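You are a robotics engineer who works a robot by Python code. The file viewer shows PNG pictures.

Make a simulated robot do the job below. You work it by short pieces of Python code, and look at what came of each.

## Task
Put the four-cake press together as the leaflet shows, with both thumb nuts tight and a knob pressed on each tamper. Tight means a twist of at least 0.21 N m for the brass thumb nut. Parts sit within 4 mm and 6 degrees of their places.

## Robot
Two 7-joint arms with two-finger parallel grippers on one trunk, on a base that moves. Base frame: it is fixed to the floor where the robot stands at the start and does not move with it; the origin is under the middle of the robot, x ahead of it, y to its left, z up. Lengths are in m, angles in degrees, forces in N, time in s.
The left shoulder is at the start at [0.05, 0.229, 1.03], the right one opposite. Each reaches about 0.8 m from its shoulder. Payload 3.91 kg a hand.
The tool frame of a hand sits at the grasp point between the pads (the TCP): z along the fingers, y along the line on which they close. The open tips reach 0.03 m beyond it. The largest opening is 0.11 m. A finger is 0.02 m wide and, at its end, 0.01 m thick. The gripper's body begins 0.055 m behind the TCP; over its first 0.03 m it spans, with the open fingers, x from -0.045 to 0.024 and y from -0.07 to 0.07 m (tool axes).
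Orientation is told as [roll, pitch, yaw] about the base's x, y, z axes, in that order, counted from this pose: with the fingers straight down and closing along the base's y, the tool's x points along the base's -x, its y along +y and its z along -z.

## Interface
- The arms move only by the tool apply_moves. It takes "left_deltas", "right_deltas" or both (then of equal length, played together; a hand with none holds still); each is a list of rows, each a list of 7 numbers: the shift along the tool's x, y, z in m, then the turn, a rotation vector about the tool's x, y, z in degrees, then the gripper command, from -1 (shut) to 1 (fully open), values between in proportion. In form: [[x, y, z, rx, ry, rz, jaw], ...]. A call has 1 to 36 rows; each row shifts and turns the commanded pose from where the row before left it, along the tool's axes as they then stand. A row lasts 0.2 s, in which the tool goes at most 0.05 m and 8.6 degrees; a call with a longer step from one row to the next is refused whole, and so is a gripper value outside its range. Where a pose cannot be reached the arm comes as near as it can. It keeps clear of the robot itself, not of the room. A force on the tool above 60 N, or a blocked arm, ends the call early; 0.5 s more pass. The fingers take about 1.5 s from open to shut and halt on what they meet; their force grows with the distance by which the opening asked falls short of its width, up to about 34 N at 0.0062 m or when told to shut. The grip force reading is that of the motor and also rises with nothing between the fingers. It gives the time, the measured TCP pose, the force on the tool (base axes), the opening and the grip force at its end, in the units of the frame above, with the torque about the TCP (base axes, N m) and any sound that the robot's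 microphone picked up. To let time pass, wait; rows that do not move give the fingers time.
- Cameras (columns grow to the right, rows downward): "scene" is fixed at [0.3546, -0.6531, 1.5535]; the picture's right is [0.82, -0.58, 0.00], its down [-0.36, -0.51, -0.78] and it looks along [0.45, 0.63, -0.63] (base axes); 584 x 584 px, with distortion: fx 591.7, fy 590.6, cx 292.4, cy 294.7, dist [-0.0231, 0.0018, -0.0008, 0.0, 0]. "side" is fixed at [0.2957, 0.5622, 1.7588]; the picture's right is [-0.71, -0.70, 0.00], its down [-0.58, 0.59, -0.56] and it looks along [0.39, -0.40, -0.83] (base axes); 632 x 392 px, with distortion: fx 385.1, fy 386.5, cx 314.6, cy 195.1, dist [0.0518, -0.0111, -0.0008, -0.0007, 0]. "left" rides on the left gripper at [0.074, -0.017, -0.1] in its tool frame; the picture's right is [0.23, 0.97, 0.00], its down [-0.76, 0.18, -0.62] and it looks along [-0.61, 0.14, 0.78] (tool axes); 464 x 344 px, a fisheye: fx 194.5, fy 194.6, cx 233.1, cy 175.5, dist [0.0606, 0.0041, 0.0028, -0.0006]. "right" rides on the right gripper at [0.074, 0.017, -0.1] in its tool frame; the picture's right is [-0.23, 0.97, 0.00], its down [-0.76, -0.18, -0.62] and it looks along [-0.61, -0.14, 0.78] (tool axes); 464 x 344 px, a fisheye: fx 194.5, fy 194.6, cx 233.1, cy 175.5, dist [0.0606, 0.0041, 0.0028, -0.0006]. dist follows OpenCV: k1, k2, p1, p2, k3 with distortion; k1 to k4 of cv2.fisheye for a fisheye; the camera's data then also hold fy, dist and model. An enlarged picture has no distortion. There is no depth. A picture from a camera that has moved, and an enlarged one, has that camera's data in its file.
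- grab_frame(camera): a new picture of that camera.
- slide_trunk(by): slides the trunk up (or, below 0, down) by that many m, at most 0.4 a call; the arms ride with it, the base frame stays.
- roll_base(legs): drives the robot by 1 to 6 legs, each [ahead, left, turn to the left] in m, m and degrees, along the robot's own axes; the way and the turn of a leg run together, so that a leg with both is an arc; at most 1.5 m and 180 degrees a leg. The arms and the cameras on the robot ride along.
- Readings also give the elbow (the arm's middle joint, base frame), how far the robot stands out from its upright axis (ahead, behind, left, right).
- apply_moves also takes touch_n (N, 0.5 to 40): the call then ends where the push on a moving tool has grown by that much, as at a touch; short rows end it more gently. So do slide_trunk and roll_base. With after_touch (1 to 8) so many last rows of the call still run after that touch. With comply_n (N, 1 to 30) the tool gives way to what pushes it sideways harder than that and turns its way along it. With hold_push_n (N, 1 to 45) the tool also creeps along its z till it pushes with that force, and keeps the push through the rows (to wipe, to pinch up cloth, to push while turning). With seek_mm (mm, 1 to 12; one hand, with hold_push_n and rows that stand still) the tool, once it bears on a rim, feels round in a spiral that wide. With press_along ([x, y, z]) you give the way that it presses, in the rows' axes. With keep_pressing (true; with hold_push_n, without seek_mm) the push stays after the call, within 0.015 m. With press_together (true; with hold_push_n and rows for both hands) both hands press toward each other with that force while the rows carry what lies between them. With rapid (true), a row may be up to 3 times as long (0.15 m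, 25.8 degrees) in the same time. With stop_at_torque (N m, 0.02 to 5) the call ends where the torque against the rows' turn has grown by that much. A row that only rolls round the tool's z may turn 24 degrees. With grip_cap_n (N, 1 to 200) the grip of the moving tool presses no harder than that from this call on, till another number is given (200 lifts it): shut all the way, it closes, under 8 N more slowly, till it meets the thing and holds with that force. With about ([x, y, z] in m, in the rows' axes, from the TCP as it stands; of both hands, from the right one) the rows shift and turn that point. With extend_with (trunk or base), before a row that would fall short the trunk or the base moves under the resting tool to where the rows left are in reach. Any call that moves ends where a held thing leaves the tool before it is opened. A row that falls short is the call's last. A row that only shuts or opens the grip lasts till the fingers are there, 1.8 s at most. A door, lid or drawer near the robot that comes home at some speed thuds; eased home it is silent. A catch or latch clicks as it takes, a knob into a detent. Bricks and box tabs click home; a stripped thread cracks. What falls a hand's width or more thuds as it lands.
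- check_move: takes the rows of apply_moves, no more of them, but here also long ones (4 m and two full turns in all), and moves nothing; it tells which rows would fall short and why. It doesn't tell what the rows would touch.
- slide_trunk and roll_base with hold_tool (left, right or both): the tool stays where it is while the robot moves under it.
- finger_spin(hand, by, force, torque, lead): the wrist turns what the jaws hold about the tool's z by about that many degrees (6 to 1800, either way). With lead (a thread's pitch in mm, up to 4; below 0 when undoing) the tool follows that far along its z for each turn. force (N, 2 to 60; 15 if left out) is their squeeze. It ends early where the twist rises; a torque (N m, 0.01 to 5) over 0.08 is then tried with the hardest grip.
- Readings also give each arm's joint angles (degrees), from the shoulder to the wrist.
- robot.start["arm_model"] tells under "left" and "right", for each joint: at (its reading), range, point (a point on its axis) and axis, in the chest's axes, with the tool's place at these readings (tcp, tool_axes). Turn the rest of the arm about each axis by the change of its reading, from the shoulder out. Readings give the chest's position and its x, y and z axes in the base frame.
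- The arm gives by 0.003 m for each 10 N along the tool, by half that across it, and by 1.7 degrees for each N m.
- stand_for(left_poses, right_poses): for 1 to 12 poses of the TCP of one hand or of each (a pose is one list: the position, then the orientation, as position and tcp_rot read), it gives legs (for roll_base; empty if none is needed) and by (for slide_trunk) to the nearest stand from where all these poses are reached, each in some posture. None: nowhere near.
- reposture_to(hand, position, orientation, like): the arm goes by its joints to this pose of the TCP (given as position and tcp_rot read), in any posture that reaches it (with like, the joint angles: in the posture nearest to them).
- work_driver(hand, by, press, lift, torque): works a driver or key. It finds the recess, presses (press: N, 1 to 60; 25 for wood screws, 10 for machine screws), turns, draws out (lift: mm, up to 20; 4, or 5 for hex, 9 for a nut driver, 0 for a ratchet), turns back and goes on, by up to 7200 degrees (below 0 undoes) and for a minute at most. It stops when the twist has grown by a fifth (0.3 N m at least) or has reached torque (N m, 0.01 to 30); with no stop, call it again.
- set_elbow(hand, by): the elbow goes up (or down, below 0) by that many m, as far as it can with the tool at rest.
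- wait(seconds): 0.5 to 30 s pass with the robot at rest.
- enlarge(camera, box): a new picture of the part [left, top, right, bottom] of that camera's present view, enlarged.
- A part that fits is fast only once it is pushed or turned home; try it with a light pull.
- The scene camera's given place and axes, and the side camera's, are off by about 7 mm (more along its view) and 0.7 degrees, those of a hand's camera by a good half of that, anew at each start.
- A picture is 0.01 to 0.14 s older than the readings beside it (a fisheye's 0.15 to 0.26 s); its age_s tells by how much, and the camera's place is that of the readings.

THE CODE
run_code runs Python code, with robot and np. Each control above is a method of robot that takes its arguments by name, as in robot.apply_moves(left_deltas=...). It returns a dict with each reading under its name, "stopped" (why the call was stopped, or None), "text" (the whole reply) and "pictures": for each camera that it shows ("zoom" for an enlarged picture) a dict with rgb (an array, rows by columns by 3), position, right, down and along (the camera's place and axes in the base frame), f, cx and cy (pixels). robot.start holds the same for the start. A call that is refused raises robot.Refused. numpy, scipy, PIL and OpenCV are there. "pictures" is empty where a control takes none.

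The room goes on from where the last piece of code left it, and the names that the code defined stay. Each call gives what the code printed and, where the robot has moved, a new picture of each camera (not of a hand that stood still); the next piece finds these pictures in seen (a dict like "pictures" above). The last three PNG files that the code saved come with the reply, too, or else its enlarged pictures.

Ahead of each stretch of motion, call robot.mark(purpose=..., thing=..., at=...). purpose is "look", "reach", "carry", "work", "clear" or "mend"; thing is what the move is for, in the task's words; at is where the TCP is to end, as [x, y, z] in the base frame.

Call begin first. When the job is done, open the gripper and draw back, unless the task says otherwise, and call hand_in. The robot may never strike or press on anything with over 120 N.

Request:
begin()

```text
The code runs in /workdir/runs/start0.
t: 0.0
left_position: [0.3965, 0.1299, 1.0772]
left_tcp_rot: [-0.1, 0.0, 0.1]
left_wrist_force: [-1.0, 0.0, 0.3]
left_ft_torque: [-0.01, -0.03, 0.03]
left_grip_width: 0.1097
left_grasp_force: 0.1
left_joint angles: [113.3, 33.4, -75.5, 97.9, -65.1, 113.1, -107.7]
left_elbow: [0.2936, 0.3853, 1.1426]
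right_position: [0.3658, -0.201, 1.1364]
right_tcp_rot: [0.0, 0.0, 0.0]
right_wrist_force: [0.3, -0.5, -0.2]
right_ft_torque: [0.01, 0.03, -0.02]
right_grip_width: 0.1099
right_grasp_force: 0.1
right_joint angles: [131.5, 43.8, -87.6, 97.1, -53.7, 115.2, -117.6]
right_elbow: [0.2268, -0.4309, 1.1893]
trunk travel left (down, up): [-0.25, 0.253]
robot x, y, heading: [0.0007, 0.0013, 0.1]
stands out: [0.441, 0.295, 0.45, 0.492]
chest position: [0.0015, -0.0003, 1.0295]
chest axes: [[1.0, 0.0, 0.0], [0.0, 1.0, 0.0], [0.0, 0.0, 1.0]]
at 0 s; pictures: scene, right, left, side
```

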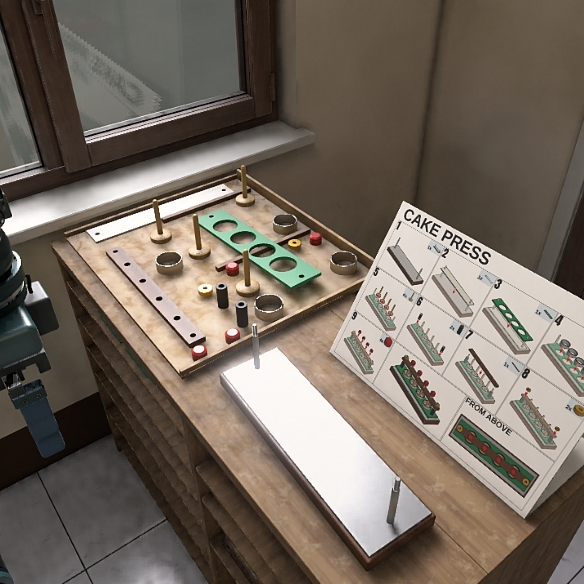

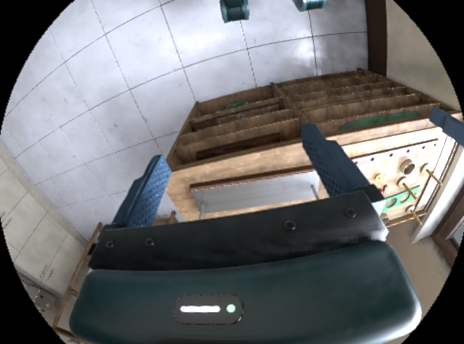

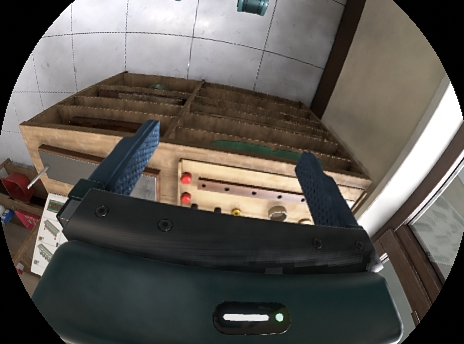

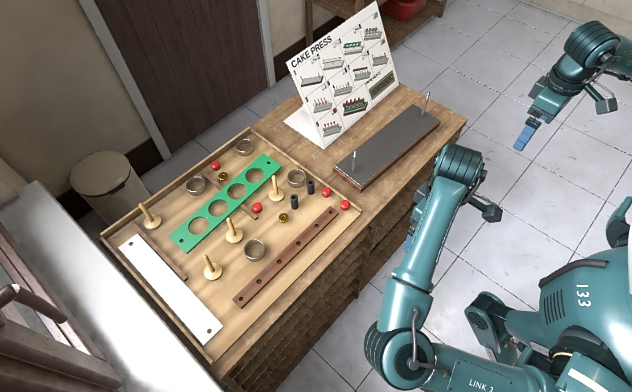

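```python
from PIL import Image
import json
print(robot.start.keys())
print(robot.start['arm_model'])
def sv(p,name):
    Image.fromarray(p['rgb']).save(name)
def zoom(cam,box,name=None):
    r=robot.enlarge(camera=cam,box=box)
    p=r['pictures']['zoom']
    if name: sv(p,name)
    return p
p=zoom('scene',[325,195,584,525],'z1.png'); print({k:v for k,v in p.items() if k!='rgb'}, p['rgb'].shape)
p=zoom('scene',[365,200,505,340],'z2.png')
p=zoom('scene',[455,260,584,400],'z3.png')
```

```text
dict_keys(['stopped', 'text', 't', 'left_position', 'left_tcp_rot', 'left_wrist_force', 'left_ft_torque', 'left_grip_width', 'left_grasp_force', 'left_joint angles', 'left_elbow', 'right_position', 'right_tcp_rot', 'right_wrist_force', 'right_ft_torque', 'right_grip_width', 'right_grasp_force', 'right_joint angles', 'right_elbow', 'trunk travel left (down, up)', 'robot x, y, heading', 'stands out', 'chest position', 'chest axes', 'pictures', 'arm_model'])
{'left': {'at': [113.33, 33.41, -75.46, 97.86, -65.1, 113.07, -107.73], 'range': [[-66.0, 170.0], [-23.0, 147.0], [-147.0, 147.0], [2.0, 144.0], [-164.0, 164.0], [-115.0, 115.0], [-172.0, 172.0]], 'point': [[0.05, 0.1646, 0.0], [0.05, 0.229, 0.0], [0.1213, 0.2802, 0.0307], [0.2954, 0.3835, 0.1113], [0.3387, 0.3082, 0.1567], [0.3961, 0.1295, 0.2367], [0.3961, 0.1295, 0.1817]], 'axis': [[0.0, -1.0, 0.0], [-0.396, 0.0, 0.9182], [-0.7665, -0.5506, -0.3306], [0.5103, -0.2096, -0.8341], [-0.2814, 0.8758, -0.3922], [0.952, 0.3062, 0.0007], [-0.0008, 0.0003, 1.0]], 'slides': [False, False, False, False, False, False, False], 'tcp': [0.3962, 0.1295, 0.0467], 'tool_axes': [[-1.0, -0.0018, -0.0008], [-0.0018, 1.0, -0.0003], [0.0008, -0.0003, -1.0]]}, 'right': {'at': [131.5, 43.78, -87.63, 97.15, -53.72, 115.16, -117.61], 'range': [[-66.0, 170.0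], [-23.0, 147.0], [-147.0, 147.0], [2.0, 144.0], [-164.0, 164.0], [-115.0, 115.0], [-172.0, 172.0]], 'point': [[0.05, -0.1646, 0.0], [0.05, -0.229, 0.0], [0.1003, -0.2933, 0.0445], [0.2274, -0.4291, 0.1581], [0.2796, -0.364, 0.2097], [0.3652, -0.2005, 0.2965], [0.3652, -0.2004, 0.2415]], 'axis': [[0.0, -1.0, 0.0], [0.6627, 0.0, -0.7489], [0.5407, -0.6919, 0.4784], [-0.6835, -0.0298, 0.7293], [0.4193, 0.8018, 0.4258], [-0.8861, 0.4634, -0.0002], [0.0004, 0.0005, -1.0]], 'slides': [False, False, False, False, False, False, False], 'tcp': [0.3652, -0.2004, 0.1065], 'tool_axes': [[-1.0, -0.0001, -0.0004], [-0.0001, 1.0, 0.0005], [0.0004, 0.0005, -1.0]]}}
{'position': array([ 0.3546, -0.6531,  1.5535]), 'right': array([ 0.8157, -0.5785,  0.    ]), 'down': array([-0.3641, -0.5133, -0.7772]), 'along': array([ 0.4496,  0.6339, -0.6293]), 'f': 1036.1, 'cx': 61.5, 'cy': 175.6, 'age_s': 0.048} (584, 584, 3)
at 0 s; pictures: z1.png, z2.png, z3.png
```

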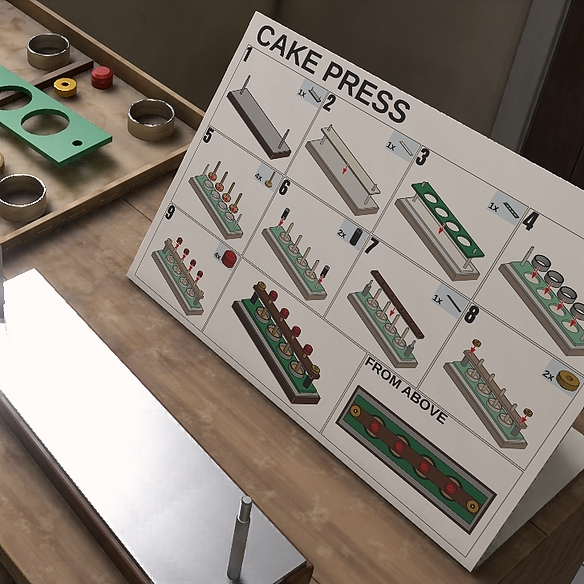

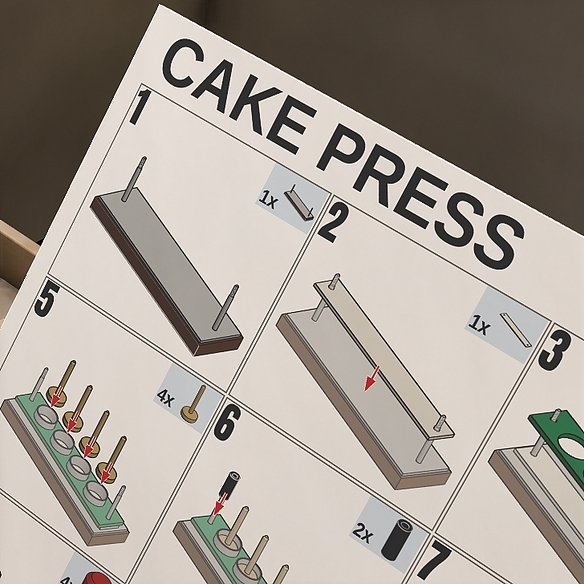

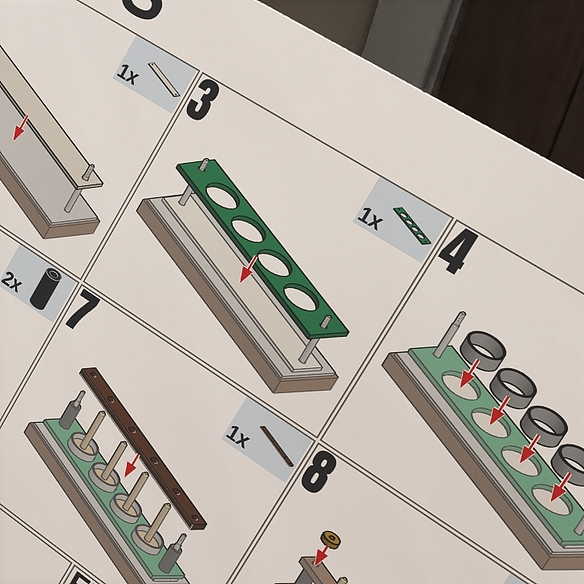

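```python
p=zoom('scene',[335,270,455,390],'z1.png')
p=zoom('scene',[440,325,584,469],'z2.png')
p=zoom('scene',[380,345,545,510],'z3.png')
```

```text
at 0 s; pictures: z1.png, z2.png, z3.png
```

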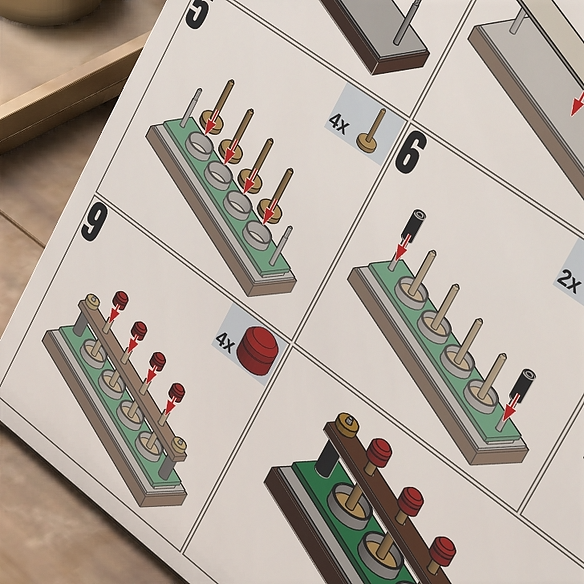

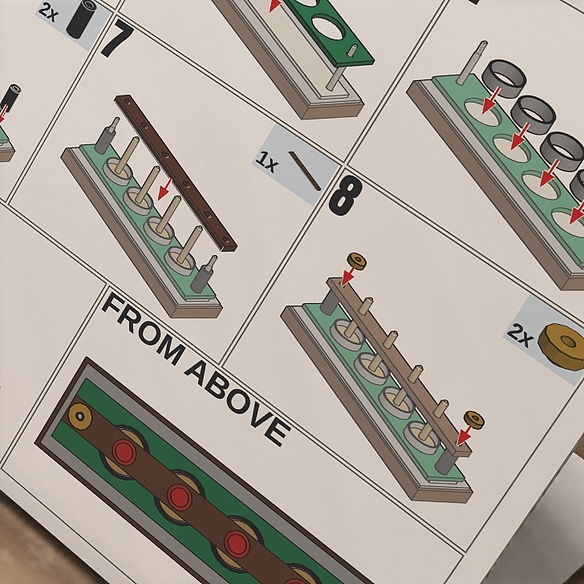

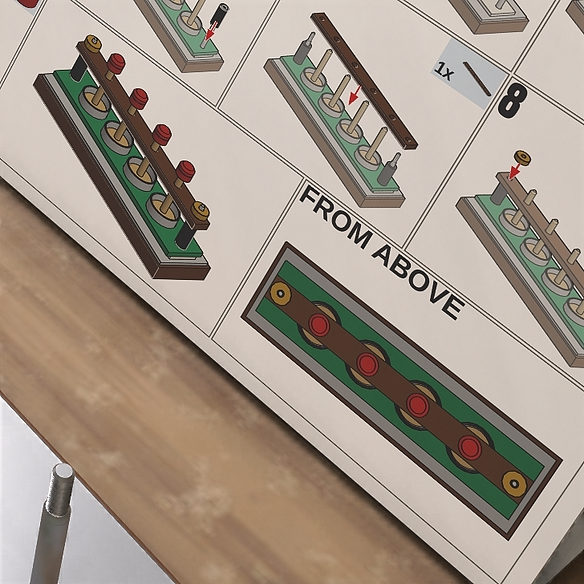

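```python
p=zoom('scene',[50,130,380,400],'z1.png')
p=zoom('side',[90,120,370,380],'z2.png')
p=zoom('side',[270,0,470,200],'z3.png')
```

```text
at 0 s; pictures: z1.png, z2.png, z3.png
```

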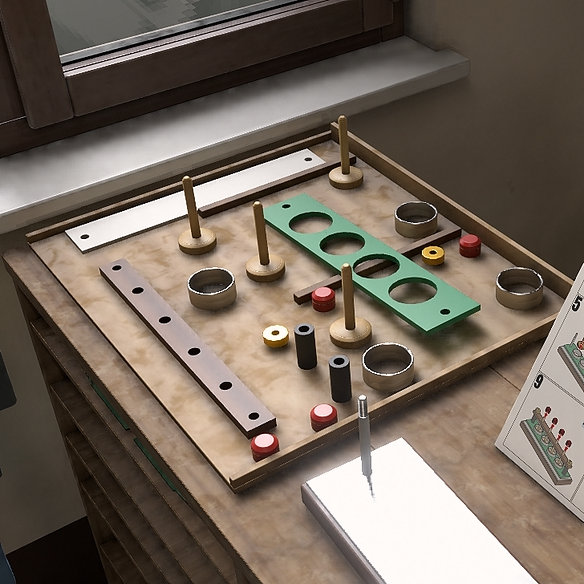

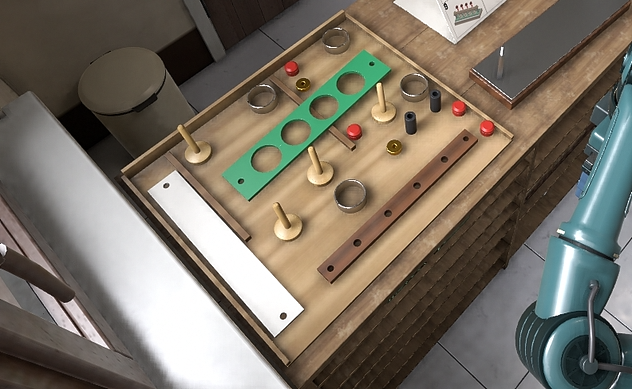

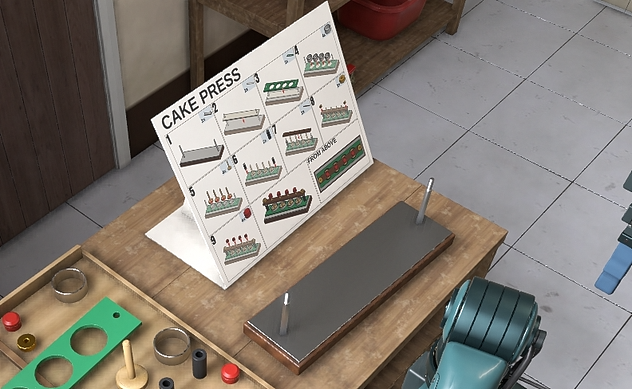

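```python
p=zoom('scene',[75,160,175,260],'z1.png')
p=zoom('scene',[170,150,270,250],'z2.png')
p=zoom('scene',[240,200,340,300],'z3.png')
```

```text
at 0 s; pictures: z1.png, z2.png, z3.png
```

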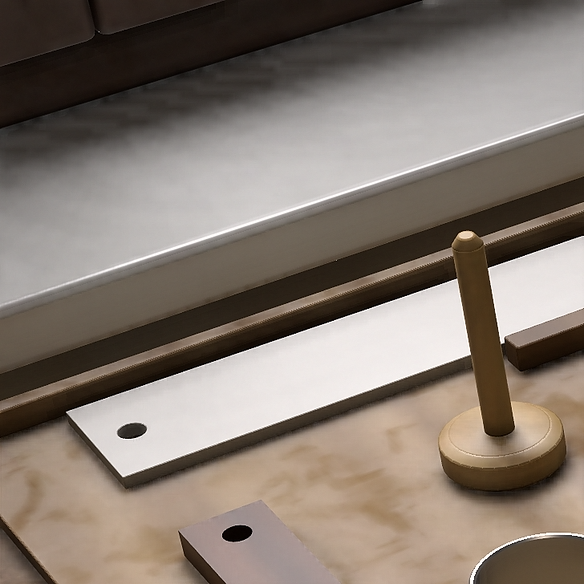

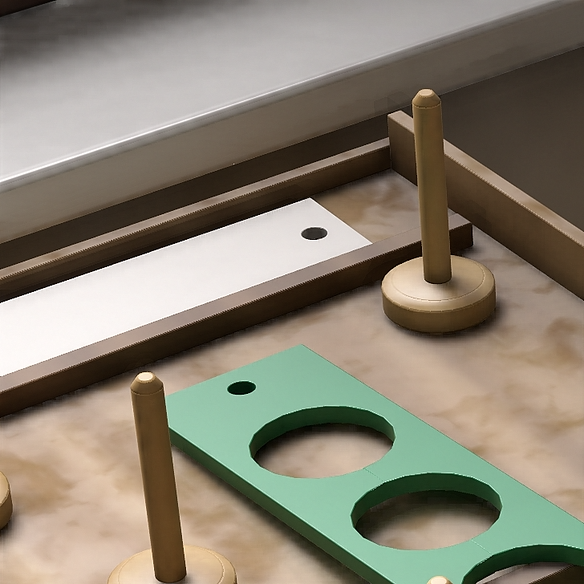

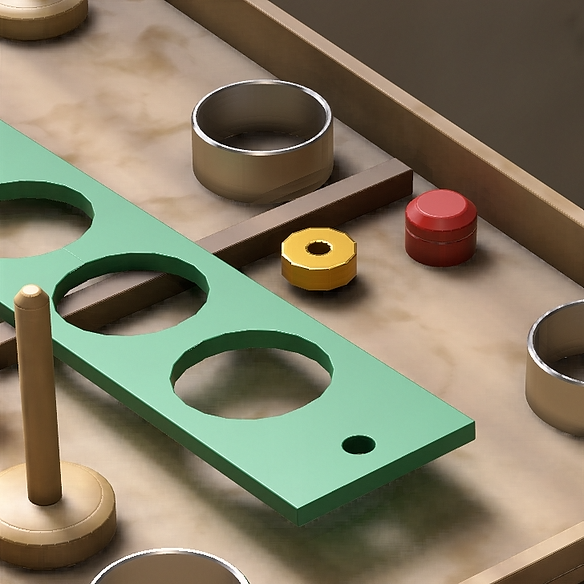

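```python
p=zoom('scene',[180,270,280,370],'z1.png')
p=zoom('scene',[345,465,445,565],'z2.png')
p=zoom('scene',[160,200,260,300],'z3.png')
```

```text
at 0 s; pictures: z1.png, z2.png, z3.png
```

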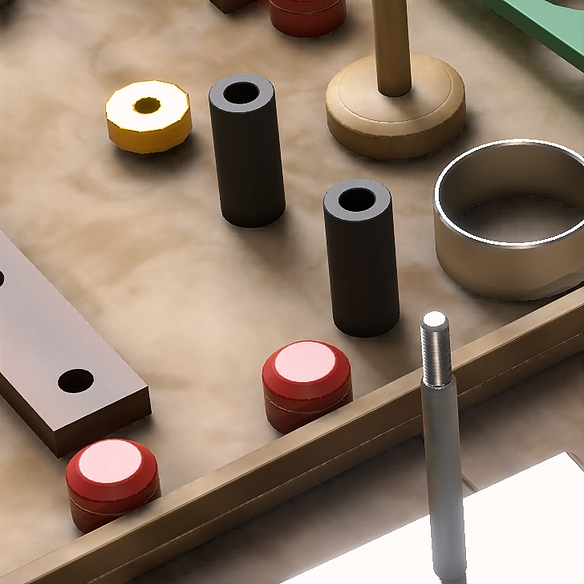

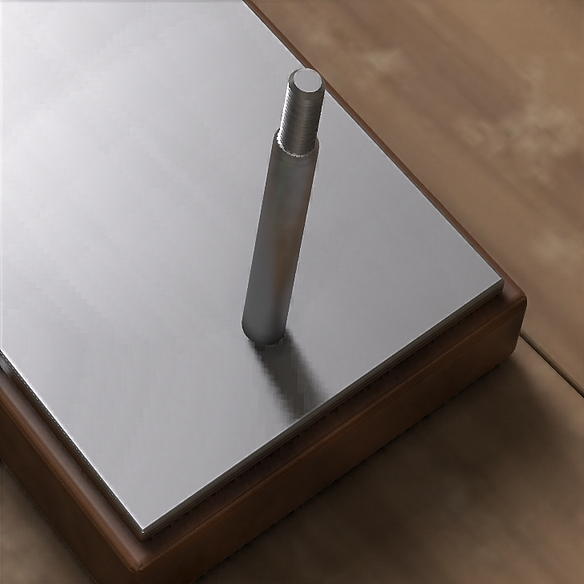

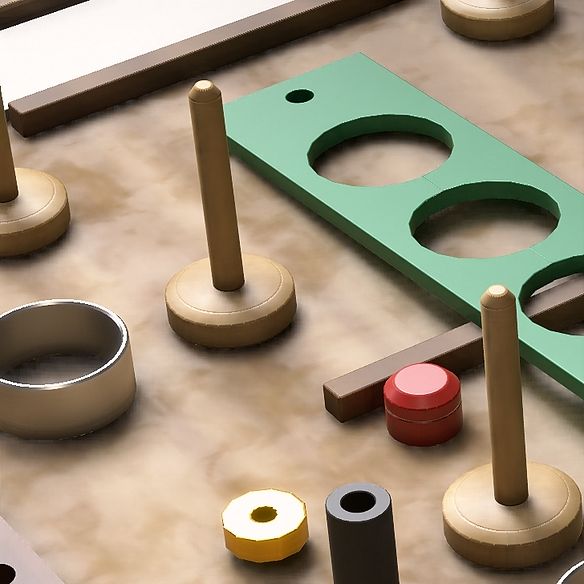

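```python
p=zoom('side',[95,195,235,360],'z1.png')
p=zoom('side',[160,130,310,260],'z2.png')
p=zoom('side',[250,150,380,235],'z3.png')
```

```text
at 0 s; pictures: z1.png, z2.png, z3.png
```

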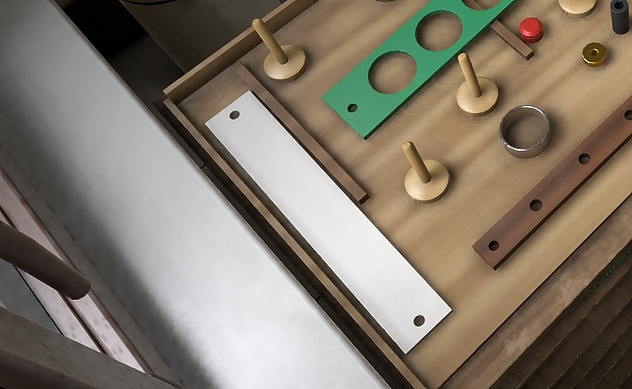

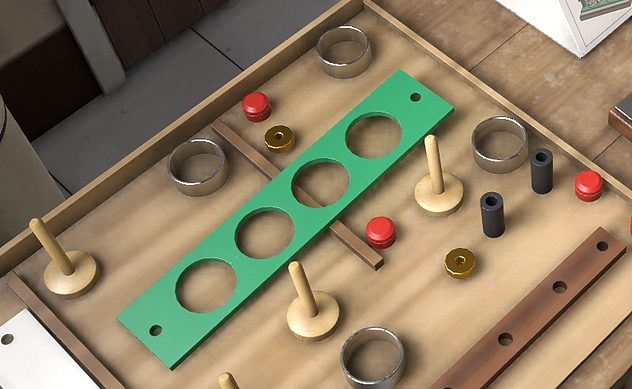

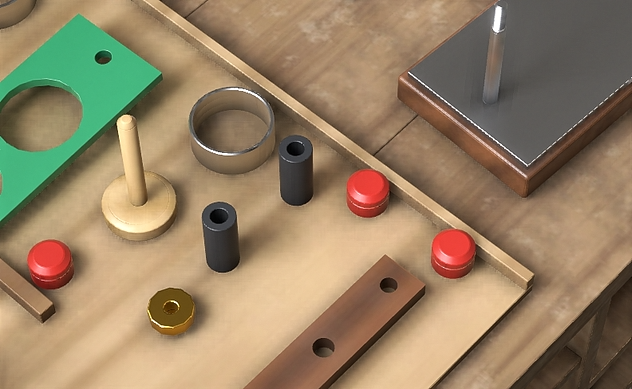

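```python
from scipy.spatial.transform import Rotation as Rot
from scipy.optimize import least_squares
import cv2
Z={}
def zz(key,cam,box):
    Z[key]=zoom(cam,box); Z[key]['cam']=cam; return Z[key]
zz('s1','scene',[75,160,175,260]);zz('s2','scene',[170,150,270,250]);zz('s3','scene',[240,200,340,300])
zz('s4','scene',[180,270,280,370]);zz('s5','scene',[345,465,445,565]);zz('s6','scene',[160,200,260,300])
zz('d1','side',[95,195,235,360]);zz('d2','side',[160,130,310,260]);zz('d3','side',[250,150,380,235]);zz('d4','side',[270,0,470,200])
def ray(p,u,v):
    d=np.array(p['right'])*(u-p['cx'])/p['f']+np.array(p['down'])*(v-p['cy'])/p['f']+np.array(p['along'])
    return np.array(p['position'],float),d/np.linalg.norm(d)
def tri(rays):
    A=np.zeros((3,3));b=np.zeros(3)
    for o,d in rays:
        M=np.eye(3)-np.outer(d,d);A+=M;b+=M@o
    x=np.linalg.solve(A,b)
    return x,[np.linalg.norm(np.cross(x-o,d)) for o,d in rays]
obs={
'w_near':[('s1',131.5,431),('d1',419,321)],
'w_far':[('s2',314,233.5),('d1',234.5,115)],
'w_c1':[('s1',67,411),('d1',406,353)],
'w_c2':[('s1',124,477),('d1',452,309)],
'w_c3':[('s2',309,198),('d1',206,124)],
'g_L':[('s2',241,388),('d2',155.5,330.5)],
'g_R':[('s3',358.5,444.5),('d2',415.5,97.5)],
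'g_c1':[('s2',302,344),('d2',117,318)],
'g_c2':[('s3',475,421),('d3',80,14)],
'g_c3':[('s3',298,510),('d3',162,74)],
'bar_L':[('s1',237,533.5),('d1',493.5,245.5)],
'bar_R':[('s4',76,381),('d3',388.5,285)],
'nut1':[('s4',147,105),('d3',171,306)],
'nut2':[('s3',319,247.5),('d2',279,136)],
'sp1':[('s4',241,93),('d3',219,215.5)],
'sp2':[('s4',357,200),('d3',296,149)],
'k1':[('s4',111,461),('d3',453.5,244)],
'k2':[('s4',306,361),('d3',368,184)],
'k3':[('s6',422,379),('d3',49,254)],
'k4':[('s3',441,204),('d2',256,101)],
'studL':[('s4',434,319),('d4',286.5,295)],
'studR':[('s5',307,79),('d4',431,179.5)],
't1':[('s1',466,236),('d1',407,144)],
't2':[('s6',204,85),('d1',463,56)],
't3':[('s6',497,290),('d3',126,119)],
't4':[('s2',426,93),('d1',256,22)],
'r1':[('s3',262,116),('d2',196,162)],
'r2':[('s4',521,192),('d3',232,121)],
}
np.set_printoptions(precision=4,suppress=True,linewidth=150)
for k,o in obs.items():
    x,e=tri([ray(Z[a],u,v) for a,u,v in o]); print(k,x,np.round(e[0]*2000,1))
zoom('scene',[0,330,130,460],'z1.png');zoom('side',[490,80,590,160],'z2.png');zoom('side',[380,190,460,260],'z3.png')
```

```text
w_near [0.6551 0.5592 0.7955] 0.3
w_far [0.9993 0.5669 0.796 ] 3.3
w_c1 [0.6389 0.5874 0.7963] 0.2
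w_c2 [0.6404 0.5282 0.7961] 0.4
w_c3 [1.0132 0.5961 0.796 ] 4.4
g_L [0.9063 0.4659 0.7993] 2.2
g_R [0.9266 0.1233 0.8204] 3.0
g_c1 [0.9447 0.4833 0.7981] 3.9
g_c2 [0.9668 0.109  0.8215] 3.9
g_c3 [0.8878 0.1051 0.8206] 2.8
bar_L [0.6592 0.4563 0.8022] 0.6
bar_R [0.6707 0.112  0.8029] 0.4
nut1 [0.756  0.2199 0.8065] 0.1
nut2 [0.9987 0.2484 0.8064] 3.6
sp1 [0.7659 0.1668 0.8412] 0.2
sp2 [0.7681 0.0968 0.8409] 0.9
k1 [0.6587 0.0649 0.8115] 0.2
k2 [0.7302 0.069  0.8115] 1.2
k3 [0.8376 0.2496 0.8119] 1.7
k4 [1.0492 0.2383 0.8118] 5.4
studL [ 0.7181 -0.0328  0.91  ] 1.5
studR [ 0.7094 -0.3807  0.9116] 0.4
t1 [0.7707 0.4603 0.8929] 0.4
t2 [0.8134 0.3543 0.8928] 1.8
t3 [0.8313 0.1797 0.8932] 1.3
t4 [1.0153 0.4882 0.892 ] 4.0
r1 [1.0275 0.3292 0.814 ] 4.8
r2 [0.8296 0.0963 0.814 ] 2.9
at 0 s; pictures: z1.png, z2.png, z3.png
```

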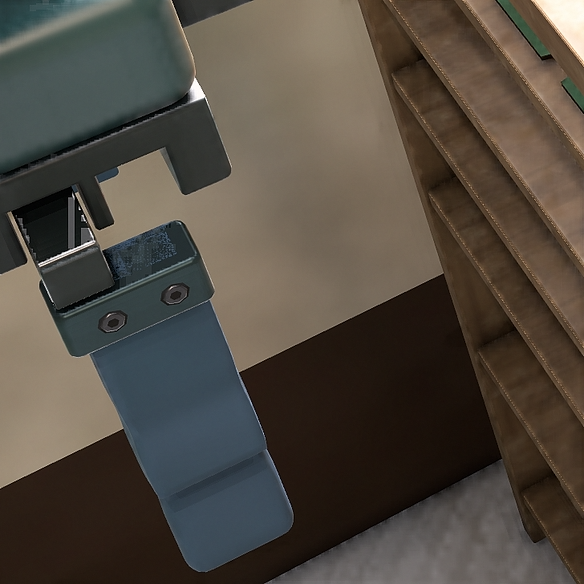

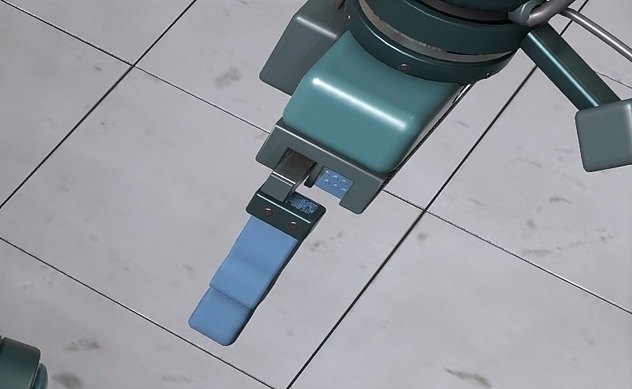

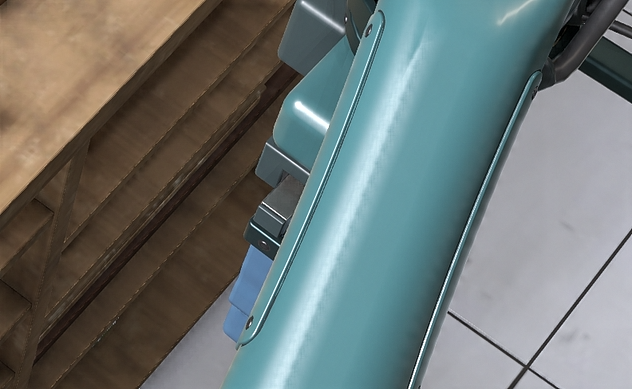

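```python
zz('e1','side',[380,200,632,392]);zz('e2','scene',[0,180,404,584]);zz('e3','side',[0,150,330,392])
for i,k in enumerate(['e1','e2','e3']): sv(Z[k],f'z{i+1}.png')
print(robot.stand_for(left_poses=[[1.0,0.248,0.82,0,0,0]]))
print(robot.stand_for(left_poses=[[1.05,0.248,0.82,0,0,0]]))
print(robot.stand_for(left_poses=[[0.75,0.56,0.82,0,0,0]]))
```

```text
{'stopped': None, 'text': 'legs: [[0.225, 0.15, 0.0], [0.0, 0.0, -60.0]]\nby: 0.0', 'legs': [[0.225, 0.15, 0.0], [0.0, 0.0, -60.0]], 'by': 0.0, 'pictures': {}}
{'stopped': None, 'text': 'legs: None\nby: None', 'legs': None, 'by': None, 'pictures': {}}
{'stopped': None, 'text': 'legs: [[0.225, 0.225, 0.0]]\nby: 0.0', 'legs': [[0.225, 0.225, 0.0]], 'by': 0.0, 'pictures': {}}
at 0 s; pictures: scene, side, z1.png, z2.png, z3.png
```

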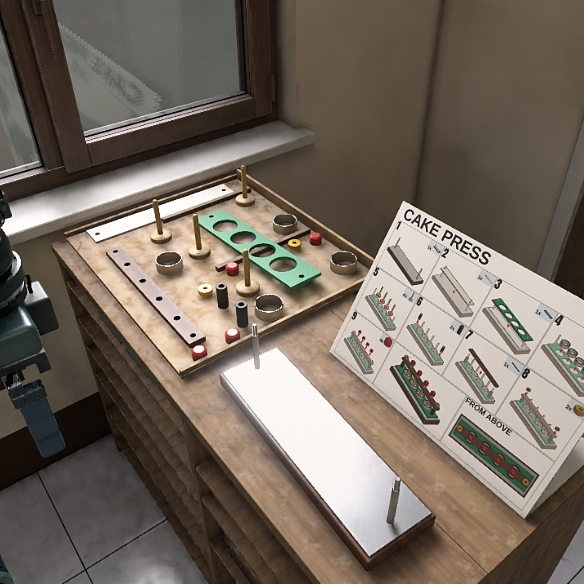

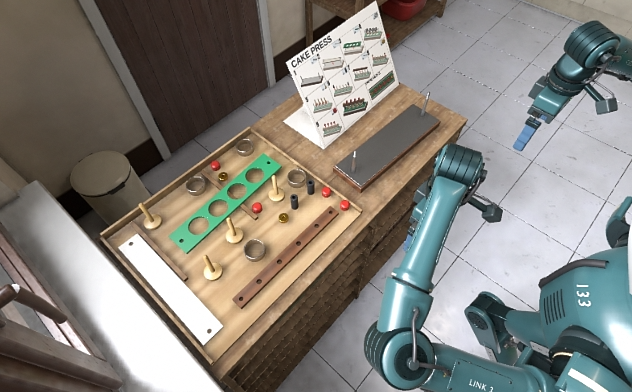

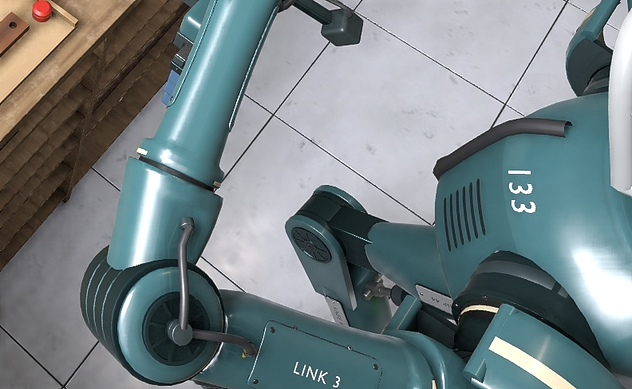

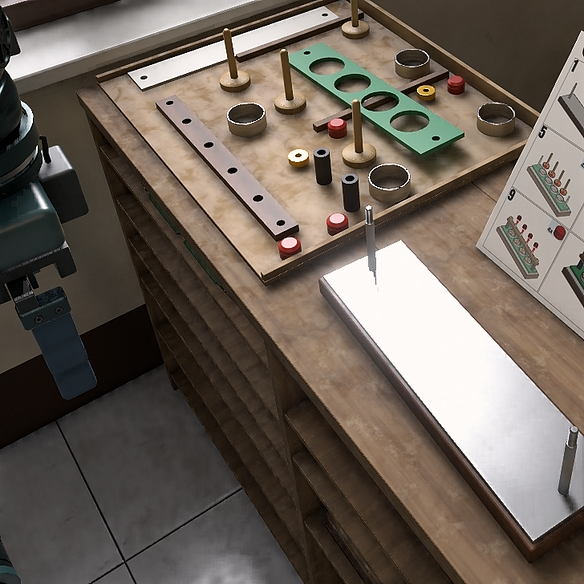

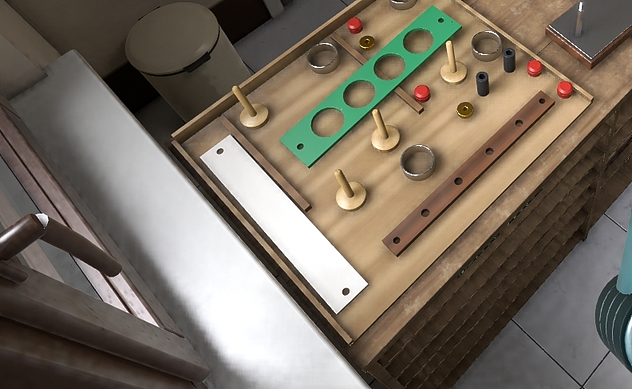

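```python
def onz(p,u,v,z):
    o,d=ray(p,u,v); return o+d*(z-o[2])/d[2]
zz('f1','scene',[50,130,380,400]);zz('f2','side',[90,120,370,380]);zz('f3','scene',[325,195,584,525])
T=lambda *o: tri([ray(Z[a],u,v) for a,u,v in o])
print('tray front right corner',T(('f1',233,481),('d3',533,272)))
print('tray far left corner',T(('s2',392,113),('d1',165,91)))
print('bench front pts',[onz(Z['e2'],u,v,0.785) for u,v in [(77,92),(190,260),(350,450),(450,575)]])
print('bench front side',[onz(Z['e3'],u,v,0.785) for u,v in [(365,375),(632,85)]], onz(Z['d4'],507,232,0.785))
print('sill far corner',T(('f1',468,62),('e3',52,57)))
print('leaflet top left',T(('f3',255,11),('d4',151,120)),'bottom left',T(('f3',127,276),('d4',225,288)),'bottom right',T(('f3',470,570),('d4',374,163)))
print('base corners',T(('s5',142,531),('d4',452,231)),T(('s5',503,279),('d4',402,200)))
print('stud feet',T(('s5',263,332),('d4',420,220)))
print('ring',onz(Z['f1'],212,281,0.814),onz(Z['f1'],519,281,0.814))
for y in (0.66,0.7,0.75):
    o,d=ray(Z['e2'],60,436); print(onz(Z['e2'],60,422,0.0))
for cam in ('left','right'):
    p=robot.start['pictures'][cam]; print({k:v for k,v in p.items() if k!='rgb'})
p=zoom('left',[120,0,420,150],'z1.png'); print({k:v for k,v in p.items() if k!='rgb'}); Z['l1']=p
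p=zoom('right',[180,0,400,120],'z2.png'); print({k:v for k,v in p.items() if k!='rgb'}); Z['r1']=p
p=zoom('left',[280,20,464,320],'z3.png'); Z['l2']=p
```

```text
tray front right corner (array([0.6108, 0.0409, 0.8027]), [np.float64(0.0011181497351777795), np.float64(0.001118149735177778)])
tray far left corner (array([1.0662, 0.6066, 0.8194]), [np.float64(0.0010872724544437585), np.float64(0.0010872724544439194)])
bench front pts [array([0.5555, 0.5973, 0.785 ]), array([0.5516, 0.1354, 0.785 ]), array([ 0.5755, -0.2131,  0.785 ]), array([ 0.5829, -0.3736,  0.785 ])]
bench front side [array([0.5468, 0.61  , 0.785 ]), array([ 0.5825, -0.0379,  0.785 ])] [ 0.596  -0.5029  0.785 ]
sill far corner (array([1.3825, 0.6816, 0.8098]), [np.float64(0.00017043567474150166), np.float64(0.0001704356747418188)])
leaflet top left (array([ 1.0097, -0.0488,  1.0492]), [np.float64(0.0016304957142216894), np.float64(0.0016304957142216634)]) bottom left (array([ 0.8612, -0.0578,  0.7876]), [np.float64(0.00016895907530962978), np.float64(0.00016895907530946688)]) bottom right (array([ 0.8747, -0.4796,  0.79  ]), [np.float64(0.0016336423005240699), np.float64(0.0016336423005237843)])
base corners (array([ 0.6534, -0.4038,  0.8167]), [np.float64(0.0014196519911584694), np.float64(0.0014196519911584848)]) (array([ 0.7621, -0.407 ,  0.8162]), [np.float64(0.00010470851157413005), np.float64(0.00010470851157385667)])
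stud feet (array([ 0.7071, -0.3849,  0.8189]), [np.float64(0.0015403421702762056), np.float64(0.00154034217027621)])
ring [0.738  0.3451 0.814 ] [1.0432 0.1286 0.814 ]
[0.3338 0.6496 0.    ]
[0.3338 0.6496 0.    ]
[0.3338 0.6496 0.    ]
{'position': array([0.3227, 0.112 , 1.1766]), 'right': array([-0.2285,  0.9735, -0.0002]), 'down': array([0.762 , 0.1791, 0.6224]), 'along': array([ 0.6059,  0.1421, -0.7827]), 'f': 194.5, 'cx': 233.1, 'cy': 175.5, 'fy': 194.6, 'dist': array([ 0.0606,  0.0041,  0.0028, -0.0006]), 'model': 'fisheye', 'age_s': 0.214}
{'position': array([ 0.2925, -0.1829,  1.2363]), 'right': array([0.227 , 0.9739, 0.001 ]), 'down': array([ 0.7612, -0.1781,  0.6235]), 'along': array([ 0.6074, -0.1408, -0.7819]), 'f': 194.5, 'cx': 233.1, 'cy': 175.5, 'fy': 194.6, 'dist': array([ 0.0606,  0.0041,  0.0028, -0.0006]), 'model': 'fisheye', 'age_s': 0.214}
{'position': array([0.3227, 0.112 , 1.1766]), 'right': array([-0.2285,  0.9735, -0.0002]), 'down': array([0.762 , 0.1791, 0.6224]), 'along': array([ 0.6059,  0.1421, -0.7827]), 'f': 154.8, 'cx': 131.9, 'cy': 331.8, 'age_s': 0.214}
{'position': array([ 0.2925, -0.1829,  1.2363]), 'right': array([0.227 , 0.9739, 0.001 ]), 'down': array([ 0.7612, -0.1781,  0.6235]), 'along': array([ 0.6074, -0.1408, -0.7819]), 'f': 185.1, 'cx': 66.8, 'cy': 396.8, 'age_s': 0.214}
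at 0 s; pictures: z1.png, z2.png, z3.png
```

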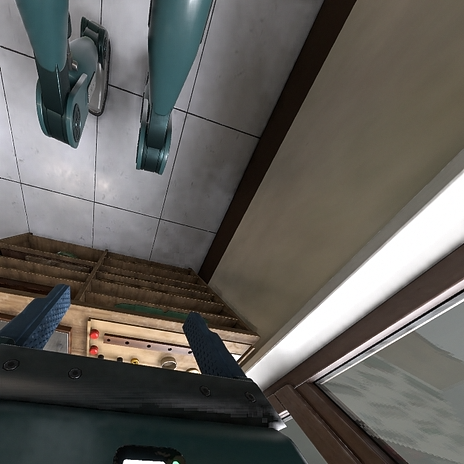

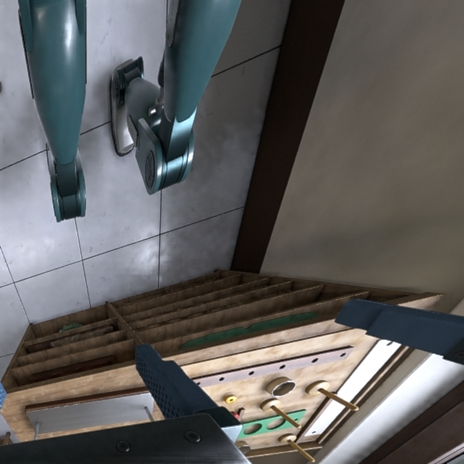

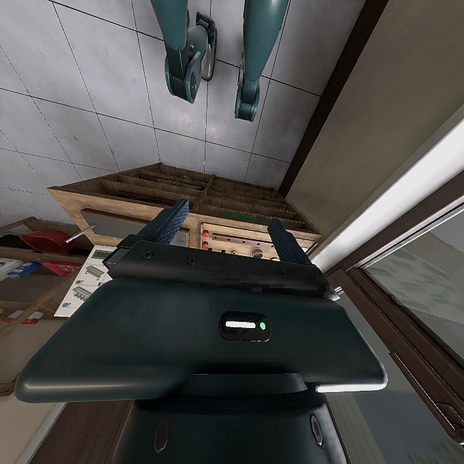

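```python
print('R knee',T(('l1',64,146),('r1',69,219)),'L knee',T(('l1',152,174),('r1',162,191)))
print('wall foot',onz(Z['l1'],258,137,0),onz(Z['l1'],215,232,0),onz(Z['r1'],243,207,0),onz(Z['r1'],280,47,0))
print('bench foot',onz(Z['l1'],194,271,0),onz(Z['l1'],30,234,0),onz(Z['r1'],218,270,0),onz(Z['r1'],28,322,0))
print('bench top edge', onz(Z['r1'],440,297,0.785),onz(Z['r1'],5,390,0.785),onz(Z['l1'],250,342,0.785))
print('toe',onz(Z['l1'],98,115,0.02),onz(Z['r1'],122,156,0.02))
print('sill edge',[onz(Z['e3'],u,v,0.81) for u,v in [(52,57),(365,385)]],[onz(Z['f1'],u,v,0.81) for u,v in [(468,62),(0,222)]])
print('sill back',[onz(Z['e3'],u,v,0.81) for u,v in [(10,100),(215,380)]],[onz(Z['f1'],u,v,0.81) for u,v in [(405,38),(0,157)]])
AM=robot.start['arm_model']
def fk(hand,q,full=False):
    m=AM[hand];R=np.eye(3);t=np.zeros(3);pts=[];axs=[]
    for i in range(7):
        p=np.array(m['point'][i]);a=np.array(m['axis'][i]);a=a/np.linalg.norm(a)
        pts.append(R@p+t);axs.append(R@a)
        Ri=Rot.from_rotvec(a*np.radians(q[i]-m['at'][i])).as_matrix()
        t=R@(p-Ri@p)+t;R=R@Ri
    tcp=R@np.array(m['tcp'])+t;Rt=R@np.array(m['tool_axes']).T
    return (tcp,Rt,pts,axs) if full else (tcp,Rt)
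for h in ('left','right'):
    tcp,Rt,pts,axs=fk(h,[0]*7,True);print(h,tcp,Rt,np.array(pts),np.array(axs),sep='\n')
```

```text
R knee (array([ 0.2132, -0.156 ,  0.3573]), [np.float64(0.002195845783644365), np.float64(0.0021958457836442264)]) L knee (array([0.2102, 0.162 , 0.3297]), [np.float64(0.007342864987153767), np.float64(0.007342864987153864)])
wall foot [-0.0824  0.6452  0.    ] [0.3147 0.6578 0.    ] [0.3299 0.6605 0.    ] [-0.067   0.6486  0.    ]
bench foot [0.5689 0.6415 0.    ] [ 0.5978 -0.5003  0.    ] [0.5702 0.6119 0.    ] [ 0.594  -0.5093  0.    ]
bench top edge [0.5572 0.593  0.785 ] [ 0.5748 -0.4404  0.785 ] [0.577  0.5853 0.785 ]
toe [ 0.0352 -0.1131  0.02  ] [0.0518 0.1083 0.02  ]
sill edge [array([1.3825, 0.6816, 0.81  ]), array([0.5305, 0.6165, 0.81  ])] [array([1.3819, 0.681 , 0.81  ]), array([0.5709, 0.6352, 0.81  ])]
sill back [array([1.3427, 0.7734, 0.81  ]), array([0.6824, 0.7565, 0.81  ])] [array([1.3518, 0.8273, 0.81  ]), array([0.6268, 0.8114, 0.81  ])]
left
[ 0.05    0.2291 -0.7999]
[[-1.     -0.0001 -0.    ]
 [-0.0001  1.     -0.    ]
 [ 0.     -0.     -1.    ]]
[[ 0.05    0.1646  0.    ]
 [ 0.05    0.229   0.    ]
 [ 0.05    0.229  -0.093 ]
 [ 0.07    0.229  -0.31  ]
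 [ 0.0499  0.229  -0.4059]
 [ 0.05    0.229  -0.6099]
 [ 0.05    0.229  -0.6649]]
[[ 0.     -1.      0.    ]
 [ 1.      0.     -0.    ]
 [-0.      0.      1.    ]
 [ 0.     -1.      0.    ]
 [-0.0001  0.0001  1.    ]
 [ 0.     -1.      0.0001]
 [ 0.      0.      1.    ]]
right
[ 0.0499 -0.2291 -0.8   ]
[[-1.     -0.0001  0.    ]
 [-0.0001  1.     -0.0003]
 [-0.     -0.0003 -1.    ]]
[[ 0.05   -0.1646  0.    ]
 [ 0.05   -0.229   0.    ]
 [ 0.05   -0.229  -0.093 ]
 [ 0.0699 -0.229  -0.31  ]
 [ 0.05   -0.229  -0.4061]
 [ 0.05   -0.229  -0.61  ]
 [ 0.0499 -0.229  -0.665 ]]
[[ 0.     -1.      0.    ]
 [-1.      0.     -0.0001]
 [ 0.     -0.     -1.    ]
 [ 0.0001 -1.      0.0001]
 [-0.0001 -0.0001 -1.    ]
 [ 0.0001 -1.      0.0002]
 [ 0.     -0.0003 -1.    ]]
at 0 s; pictures: none, as the robot has not moved
```

```python
R0=np.diag([-1.,1,-1])
def rpy2R(r): return Rot.from_euler('xyz',r,degrees=True).as_matrix()@R0
def R2rpy(R): return Rot.from_matrix(R@R0.T).as_euler('xyz',degrees=True)
LIM=np.array(AM['left']['range'])
def Ry(a): return Rot.from_rotvec([0,a,0]).as_matrix()
def Rz(deg): return Rot.from_euler('z',deg,degrees=True).as_matrix()
_q4=np.radians(np.linspace(8,144,500)); _d=np.array([np.linalg.norm(np.array([.02,0,-.31])+Ry(-a)@np.array([-.02,0,-.3])) for a in _q4])
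PSI=np.radians(np.arange(0,360,5))
def ikL(p,R):
    # p,R in chest frame; returns arrays q (n,7), elbow (n,3)
    S=np.array([.05,.229,0]);w=p-0.19*R[:,2]-S;d=np.linalg.norm(w)
    if d>_d.max() or d<_d.min(): return np.zeros((0,7)),np.zeros((0,3))
    q4=np.interp(-d,-_d,_q4);w0=np.array([.02,0,-.31])+Ry(-q4)@np.array([-.02,0,-.3])
    Ra=Rot.align_vectors([w/d],[w0/np.linalg.norm(w0)])[0]
    Rs=Rot.from_rotvec(np.outer(PSI,w/d))*Ra
    e=Rs.as_euler('YXZ',degrees=True)
    Q=[];E=[]
    el=Rs.apply([.02,0,-.31])+S
    Rw=(Rs*Rot.from_rotvec([0,-q4,0])).inv()*Rot.from_matrix(R@R0.T)
    z=Rw.as_euler('ZYZ',degrees=True)
    wr=lambda a:(a+180)%360-180
    for s in (0,1):
        a=np.c_[-e[:,0],e[:,1],e[:,2]] if s==0 else np.c_[wr(-e[:,0]+180),wr(180-e[:,1]),wr(e[:,2]+180)]
        for t in (0,1):
            b=np.c_[z[:,0],-z[:,1],z[:,2]] if t==0 else np.c_[wr(z[:,0]+180),z[:,1],wr(z[:,2]+180)]
            Q.append(np.c_[a,np.full(len(a),np.degrees(q4)),b]);E.append(el)
    Q=np.vstack(Q);E=np.vstack(E)
    ok=np.all((Q>=LIM[:,0])&(Q<=LIM[:,1]),1)
    return Q[ok],E[ok]
import warnings;warnings.filterwarnings('ignore')
Q,E=ikL(np.array(AM['left']['tcp']),np.array(AM['left']['tool_axes']).T)
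print(np.round(Q[np.argsort(np.abs(Q-AM['left']['at']).sum(1))[:3]],1))
def tochest(st,p,R):
    Rb=Rz(st[2]);return Rb.T@(np.array(p)-np.array([st[0],st[1],1.03+st[3]])),Rb.T@R
def marg(st,p,rpy,ret=False):
    pc,Rc=tochest(st,p,rpy2R(rpy));Q,E=ikL(pc,Rc)
    if len(Q)==0: return -99 if not ret else None
    m=np.minimum(Q-LIM[:,0],LIM[:,1]-Q); m[:,3]=np.minimum(Q[:,3]-12,LIM[3,1]-Q[:,3]); m=m.min(1)
    ok=(E[:,2]+1.03+st[3]>1.0)&(Q[:,5]>0)
    if not ok.any(): return -50 if not ret else None
    i=np.argmax(np.where(ok,m,-99))
    return m[i] if not ret else (np.round(Q[i]),np.round(Rz(st[2])@E[i]+[st[0],st[1],1.03+st[3]],2),round(m[i]))
need={'W':([0.79,0.562,0.822],[0]),'G':([0.916,0.32,0.835],[-90]),'P':([0.714,-0.207,0.96],[-90]),'P2':([0.714,-0.207,0.85],[-90]),'bar':([0.665,0.284,0.825],[-90]),
'nut2':([1.0,0.248,0.825],[0,-45]),'sR':([0.709,-0.381,0.94],[-90,-45]),'sL':([0.718,-0.033,0.94],[-90,-45]),'k1':([0.659,0.065,0.825],[-90,-45,0]),'r4':([1.043,0.129,0.825],[0,-45])}
res=[]
for h in (-30,-45,-60,-75):
  for xb in (0.22,0.25,0.28):
    for yb in (-0.05,0,0.05,0.1):
      for tz in (0,0.05,0.1,0.15):
        st=(xb,yb,h,tz);m=[max(marg(st,p,[0,0,y]) for y in ys) for p,ys in need.values()]
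        res.append((min(m),st,np.round(m)))
res.sort(key=lambda r:-r[0]);print(list(need))
for r in res[:25]:print(round(r[0],1),r[1],r[2])
```

```text
[[ 115.    33.8  -77.7   97.9  -64.1  111.7 -108.4]
 [ 119.4   34.4  -83.5   97.9  -61.5  108.3 -110.3]
 [ 123.9   34.6  -89.4   97.9  -58.9  105.  -112.2]]
['W', 'G', 'P', 'P2', 'bar', 'nut2', 'sR', 'sL', 'k1', 'r4']
7.0 (0.28, 0.05, -45, 0.15) [42. 49.  7.  7.  9. 40. 11. 20.  9. 25.]
6.7 (0.25, 0.1, -60, 0.15) [44. 39.  7.  7. 10. 38. 15. 20.  9. 22.]
5.7 (0.25, 0.05, -60, 0.15) [39. 39.  9. 10. 15. 37. 38. 14.  6. 24.]
5.4 (0.28, 0, -45, 0.15) [42. 47. 10. 10. 14. 39. 29. 14.  5. 26.]
4.8 (0.28, 0.1, -60, 0.15) [38. 36. 13. 13.  6. 38. 25. 15.  5. 40.]
4.4 (0.25, 0, -60, 0.15) [ 8. 41.  9. 12. 22. 33. 38.  9.  4. 21.]
3.9 (0.28, -0.05, -45, 0.15) [16. 46. 10. 13. 21. 36. 38.  9.  4. 25.]
3.8 (0.25, 0, -45, 0.1) [40. 47.  4.  4. 14. 34. 29. 18.  4. 10.]
3.7 (0.25, 0.1, -75, 0.15) [38. 42. 11. 13. 15. 43. 38. 11.  4. 31.]
3.3 (0.25, 0.1, -60, 0.1) [51. 39.  7.  7.  5. 39. 17. 19.  3. 31.]
3.2 (0.28, 0.05, -45, 0.1) [43. 44.  7.  7.  4. 40. 13. 19.  3. 33.]
2.9 (0.25, -0.05, -45, 0.1) [11. 46.  4.  5. 20. 26. 35. 14.  3.  6.]
2.6 (0.22, 0.1, -75, 0.1) [35. 46. 11. 12. 14. 36. 33. 15.  3. 17.]
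2.1 (0.28, -0.05, -30, 0.05) [39. 40.  4.  2. 12. 33. 15. 21.  2.  6.]
1.4 (0.28, 0.05, -60, 0.15) [32. 35. 15. 16. 12. 38. 37.  9.  1. 39.]
1.1 (0.25, 0.05, -75, 0.15) [ 1. 44. 11. 14. 22. 36. 37.  6.  3. 28.]
1.1 (0.22, 0.05, -60, 0.05) [38. 44.  3.  3. 12. 35. 30. 19.  1. 14.]
0.8 (0.22, 0.05, -60, 0.1) [36. 38.  3.  3. 15. 31. 33. 19.  5.  1.]
0.6 (0.25, 0, -45, 0.05) [44. 43.  4.  4. 10. 38. 28. 19.  1. 18.]
0.5 (0.28, -0.05, -30, 0) [41. 40.  7.  2. 11. 35. 13. 23.  1. 11.]
0.0 (0.28, 0, -60, 0.15) [24. 38. 15. 19. 18. 46. 37.  3.  0. 38.]
-99 (0.22, -0.05, -30, 0) [ 15.  36.  11.   5.  22. -99. -99.  25.  13. -99.]
-99 (0.22, -0.05, -30, 0.05) [ 11.  35.   8.   4.  23. -99.   8.  27.  14. -99.]
-99 (0.22, -0.05, -30, 0.1) [-99.  31.   6.   3.  26. -99.   9.  29.  17. -99.]
-99 (0.22, -0.05, -30, 0.15) [-99.  23.   4.   6.  31. -99.   8.  29.  22. -99.]
at 0 s; pictures: none, as the robot has not moved
```

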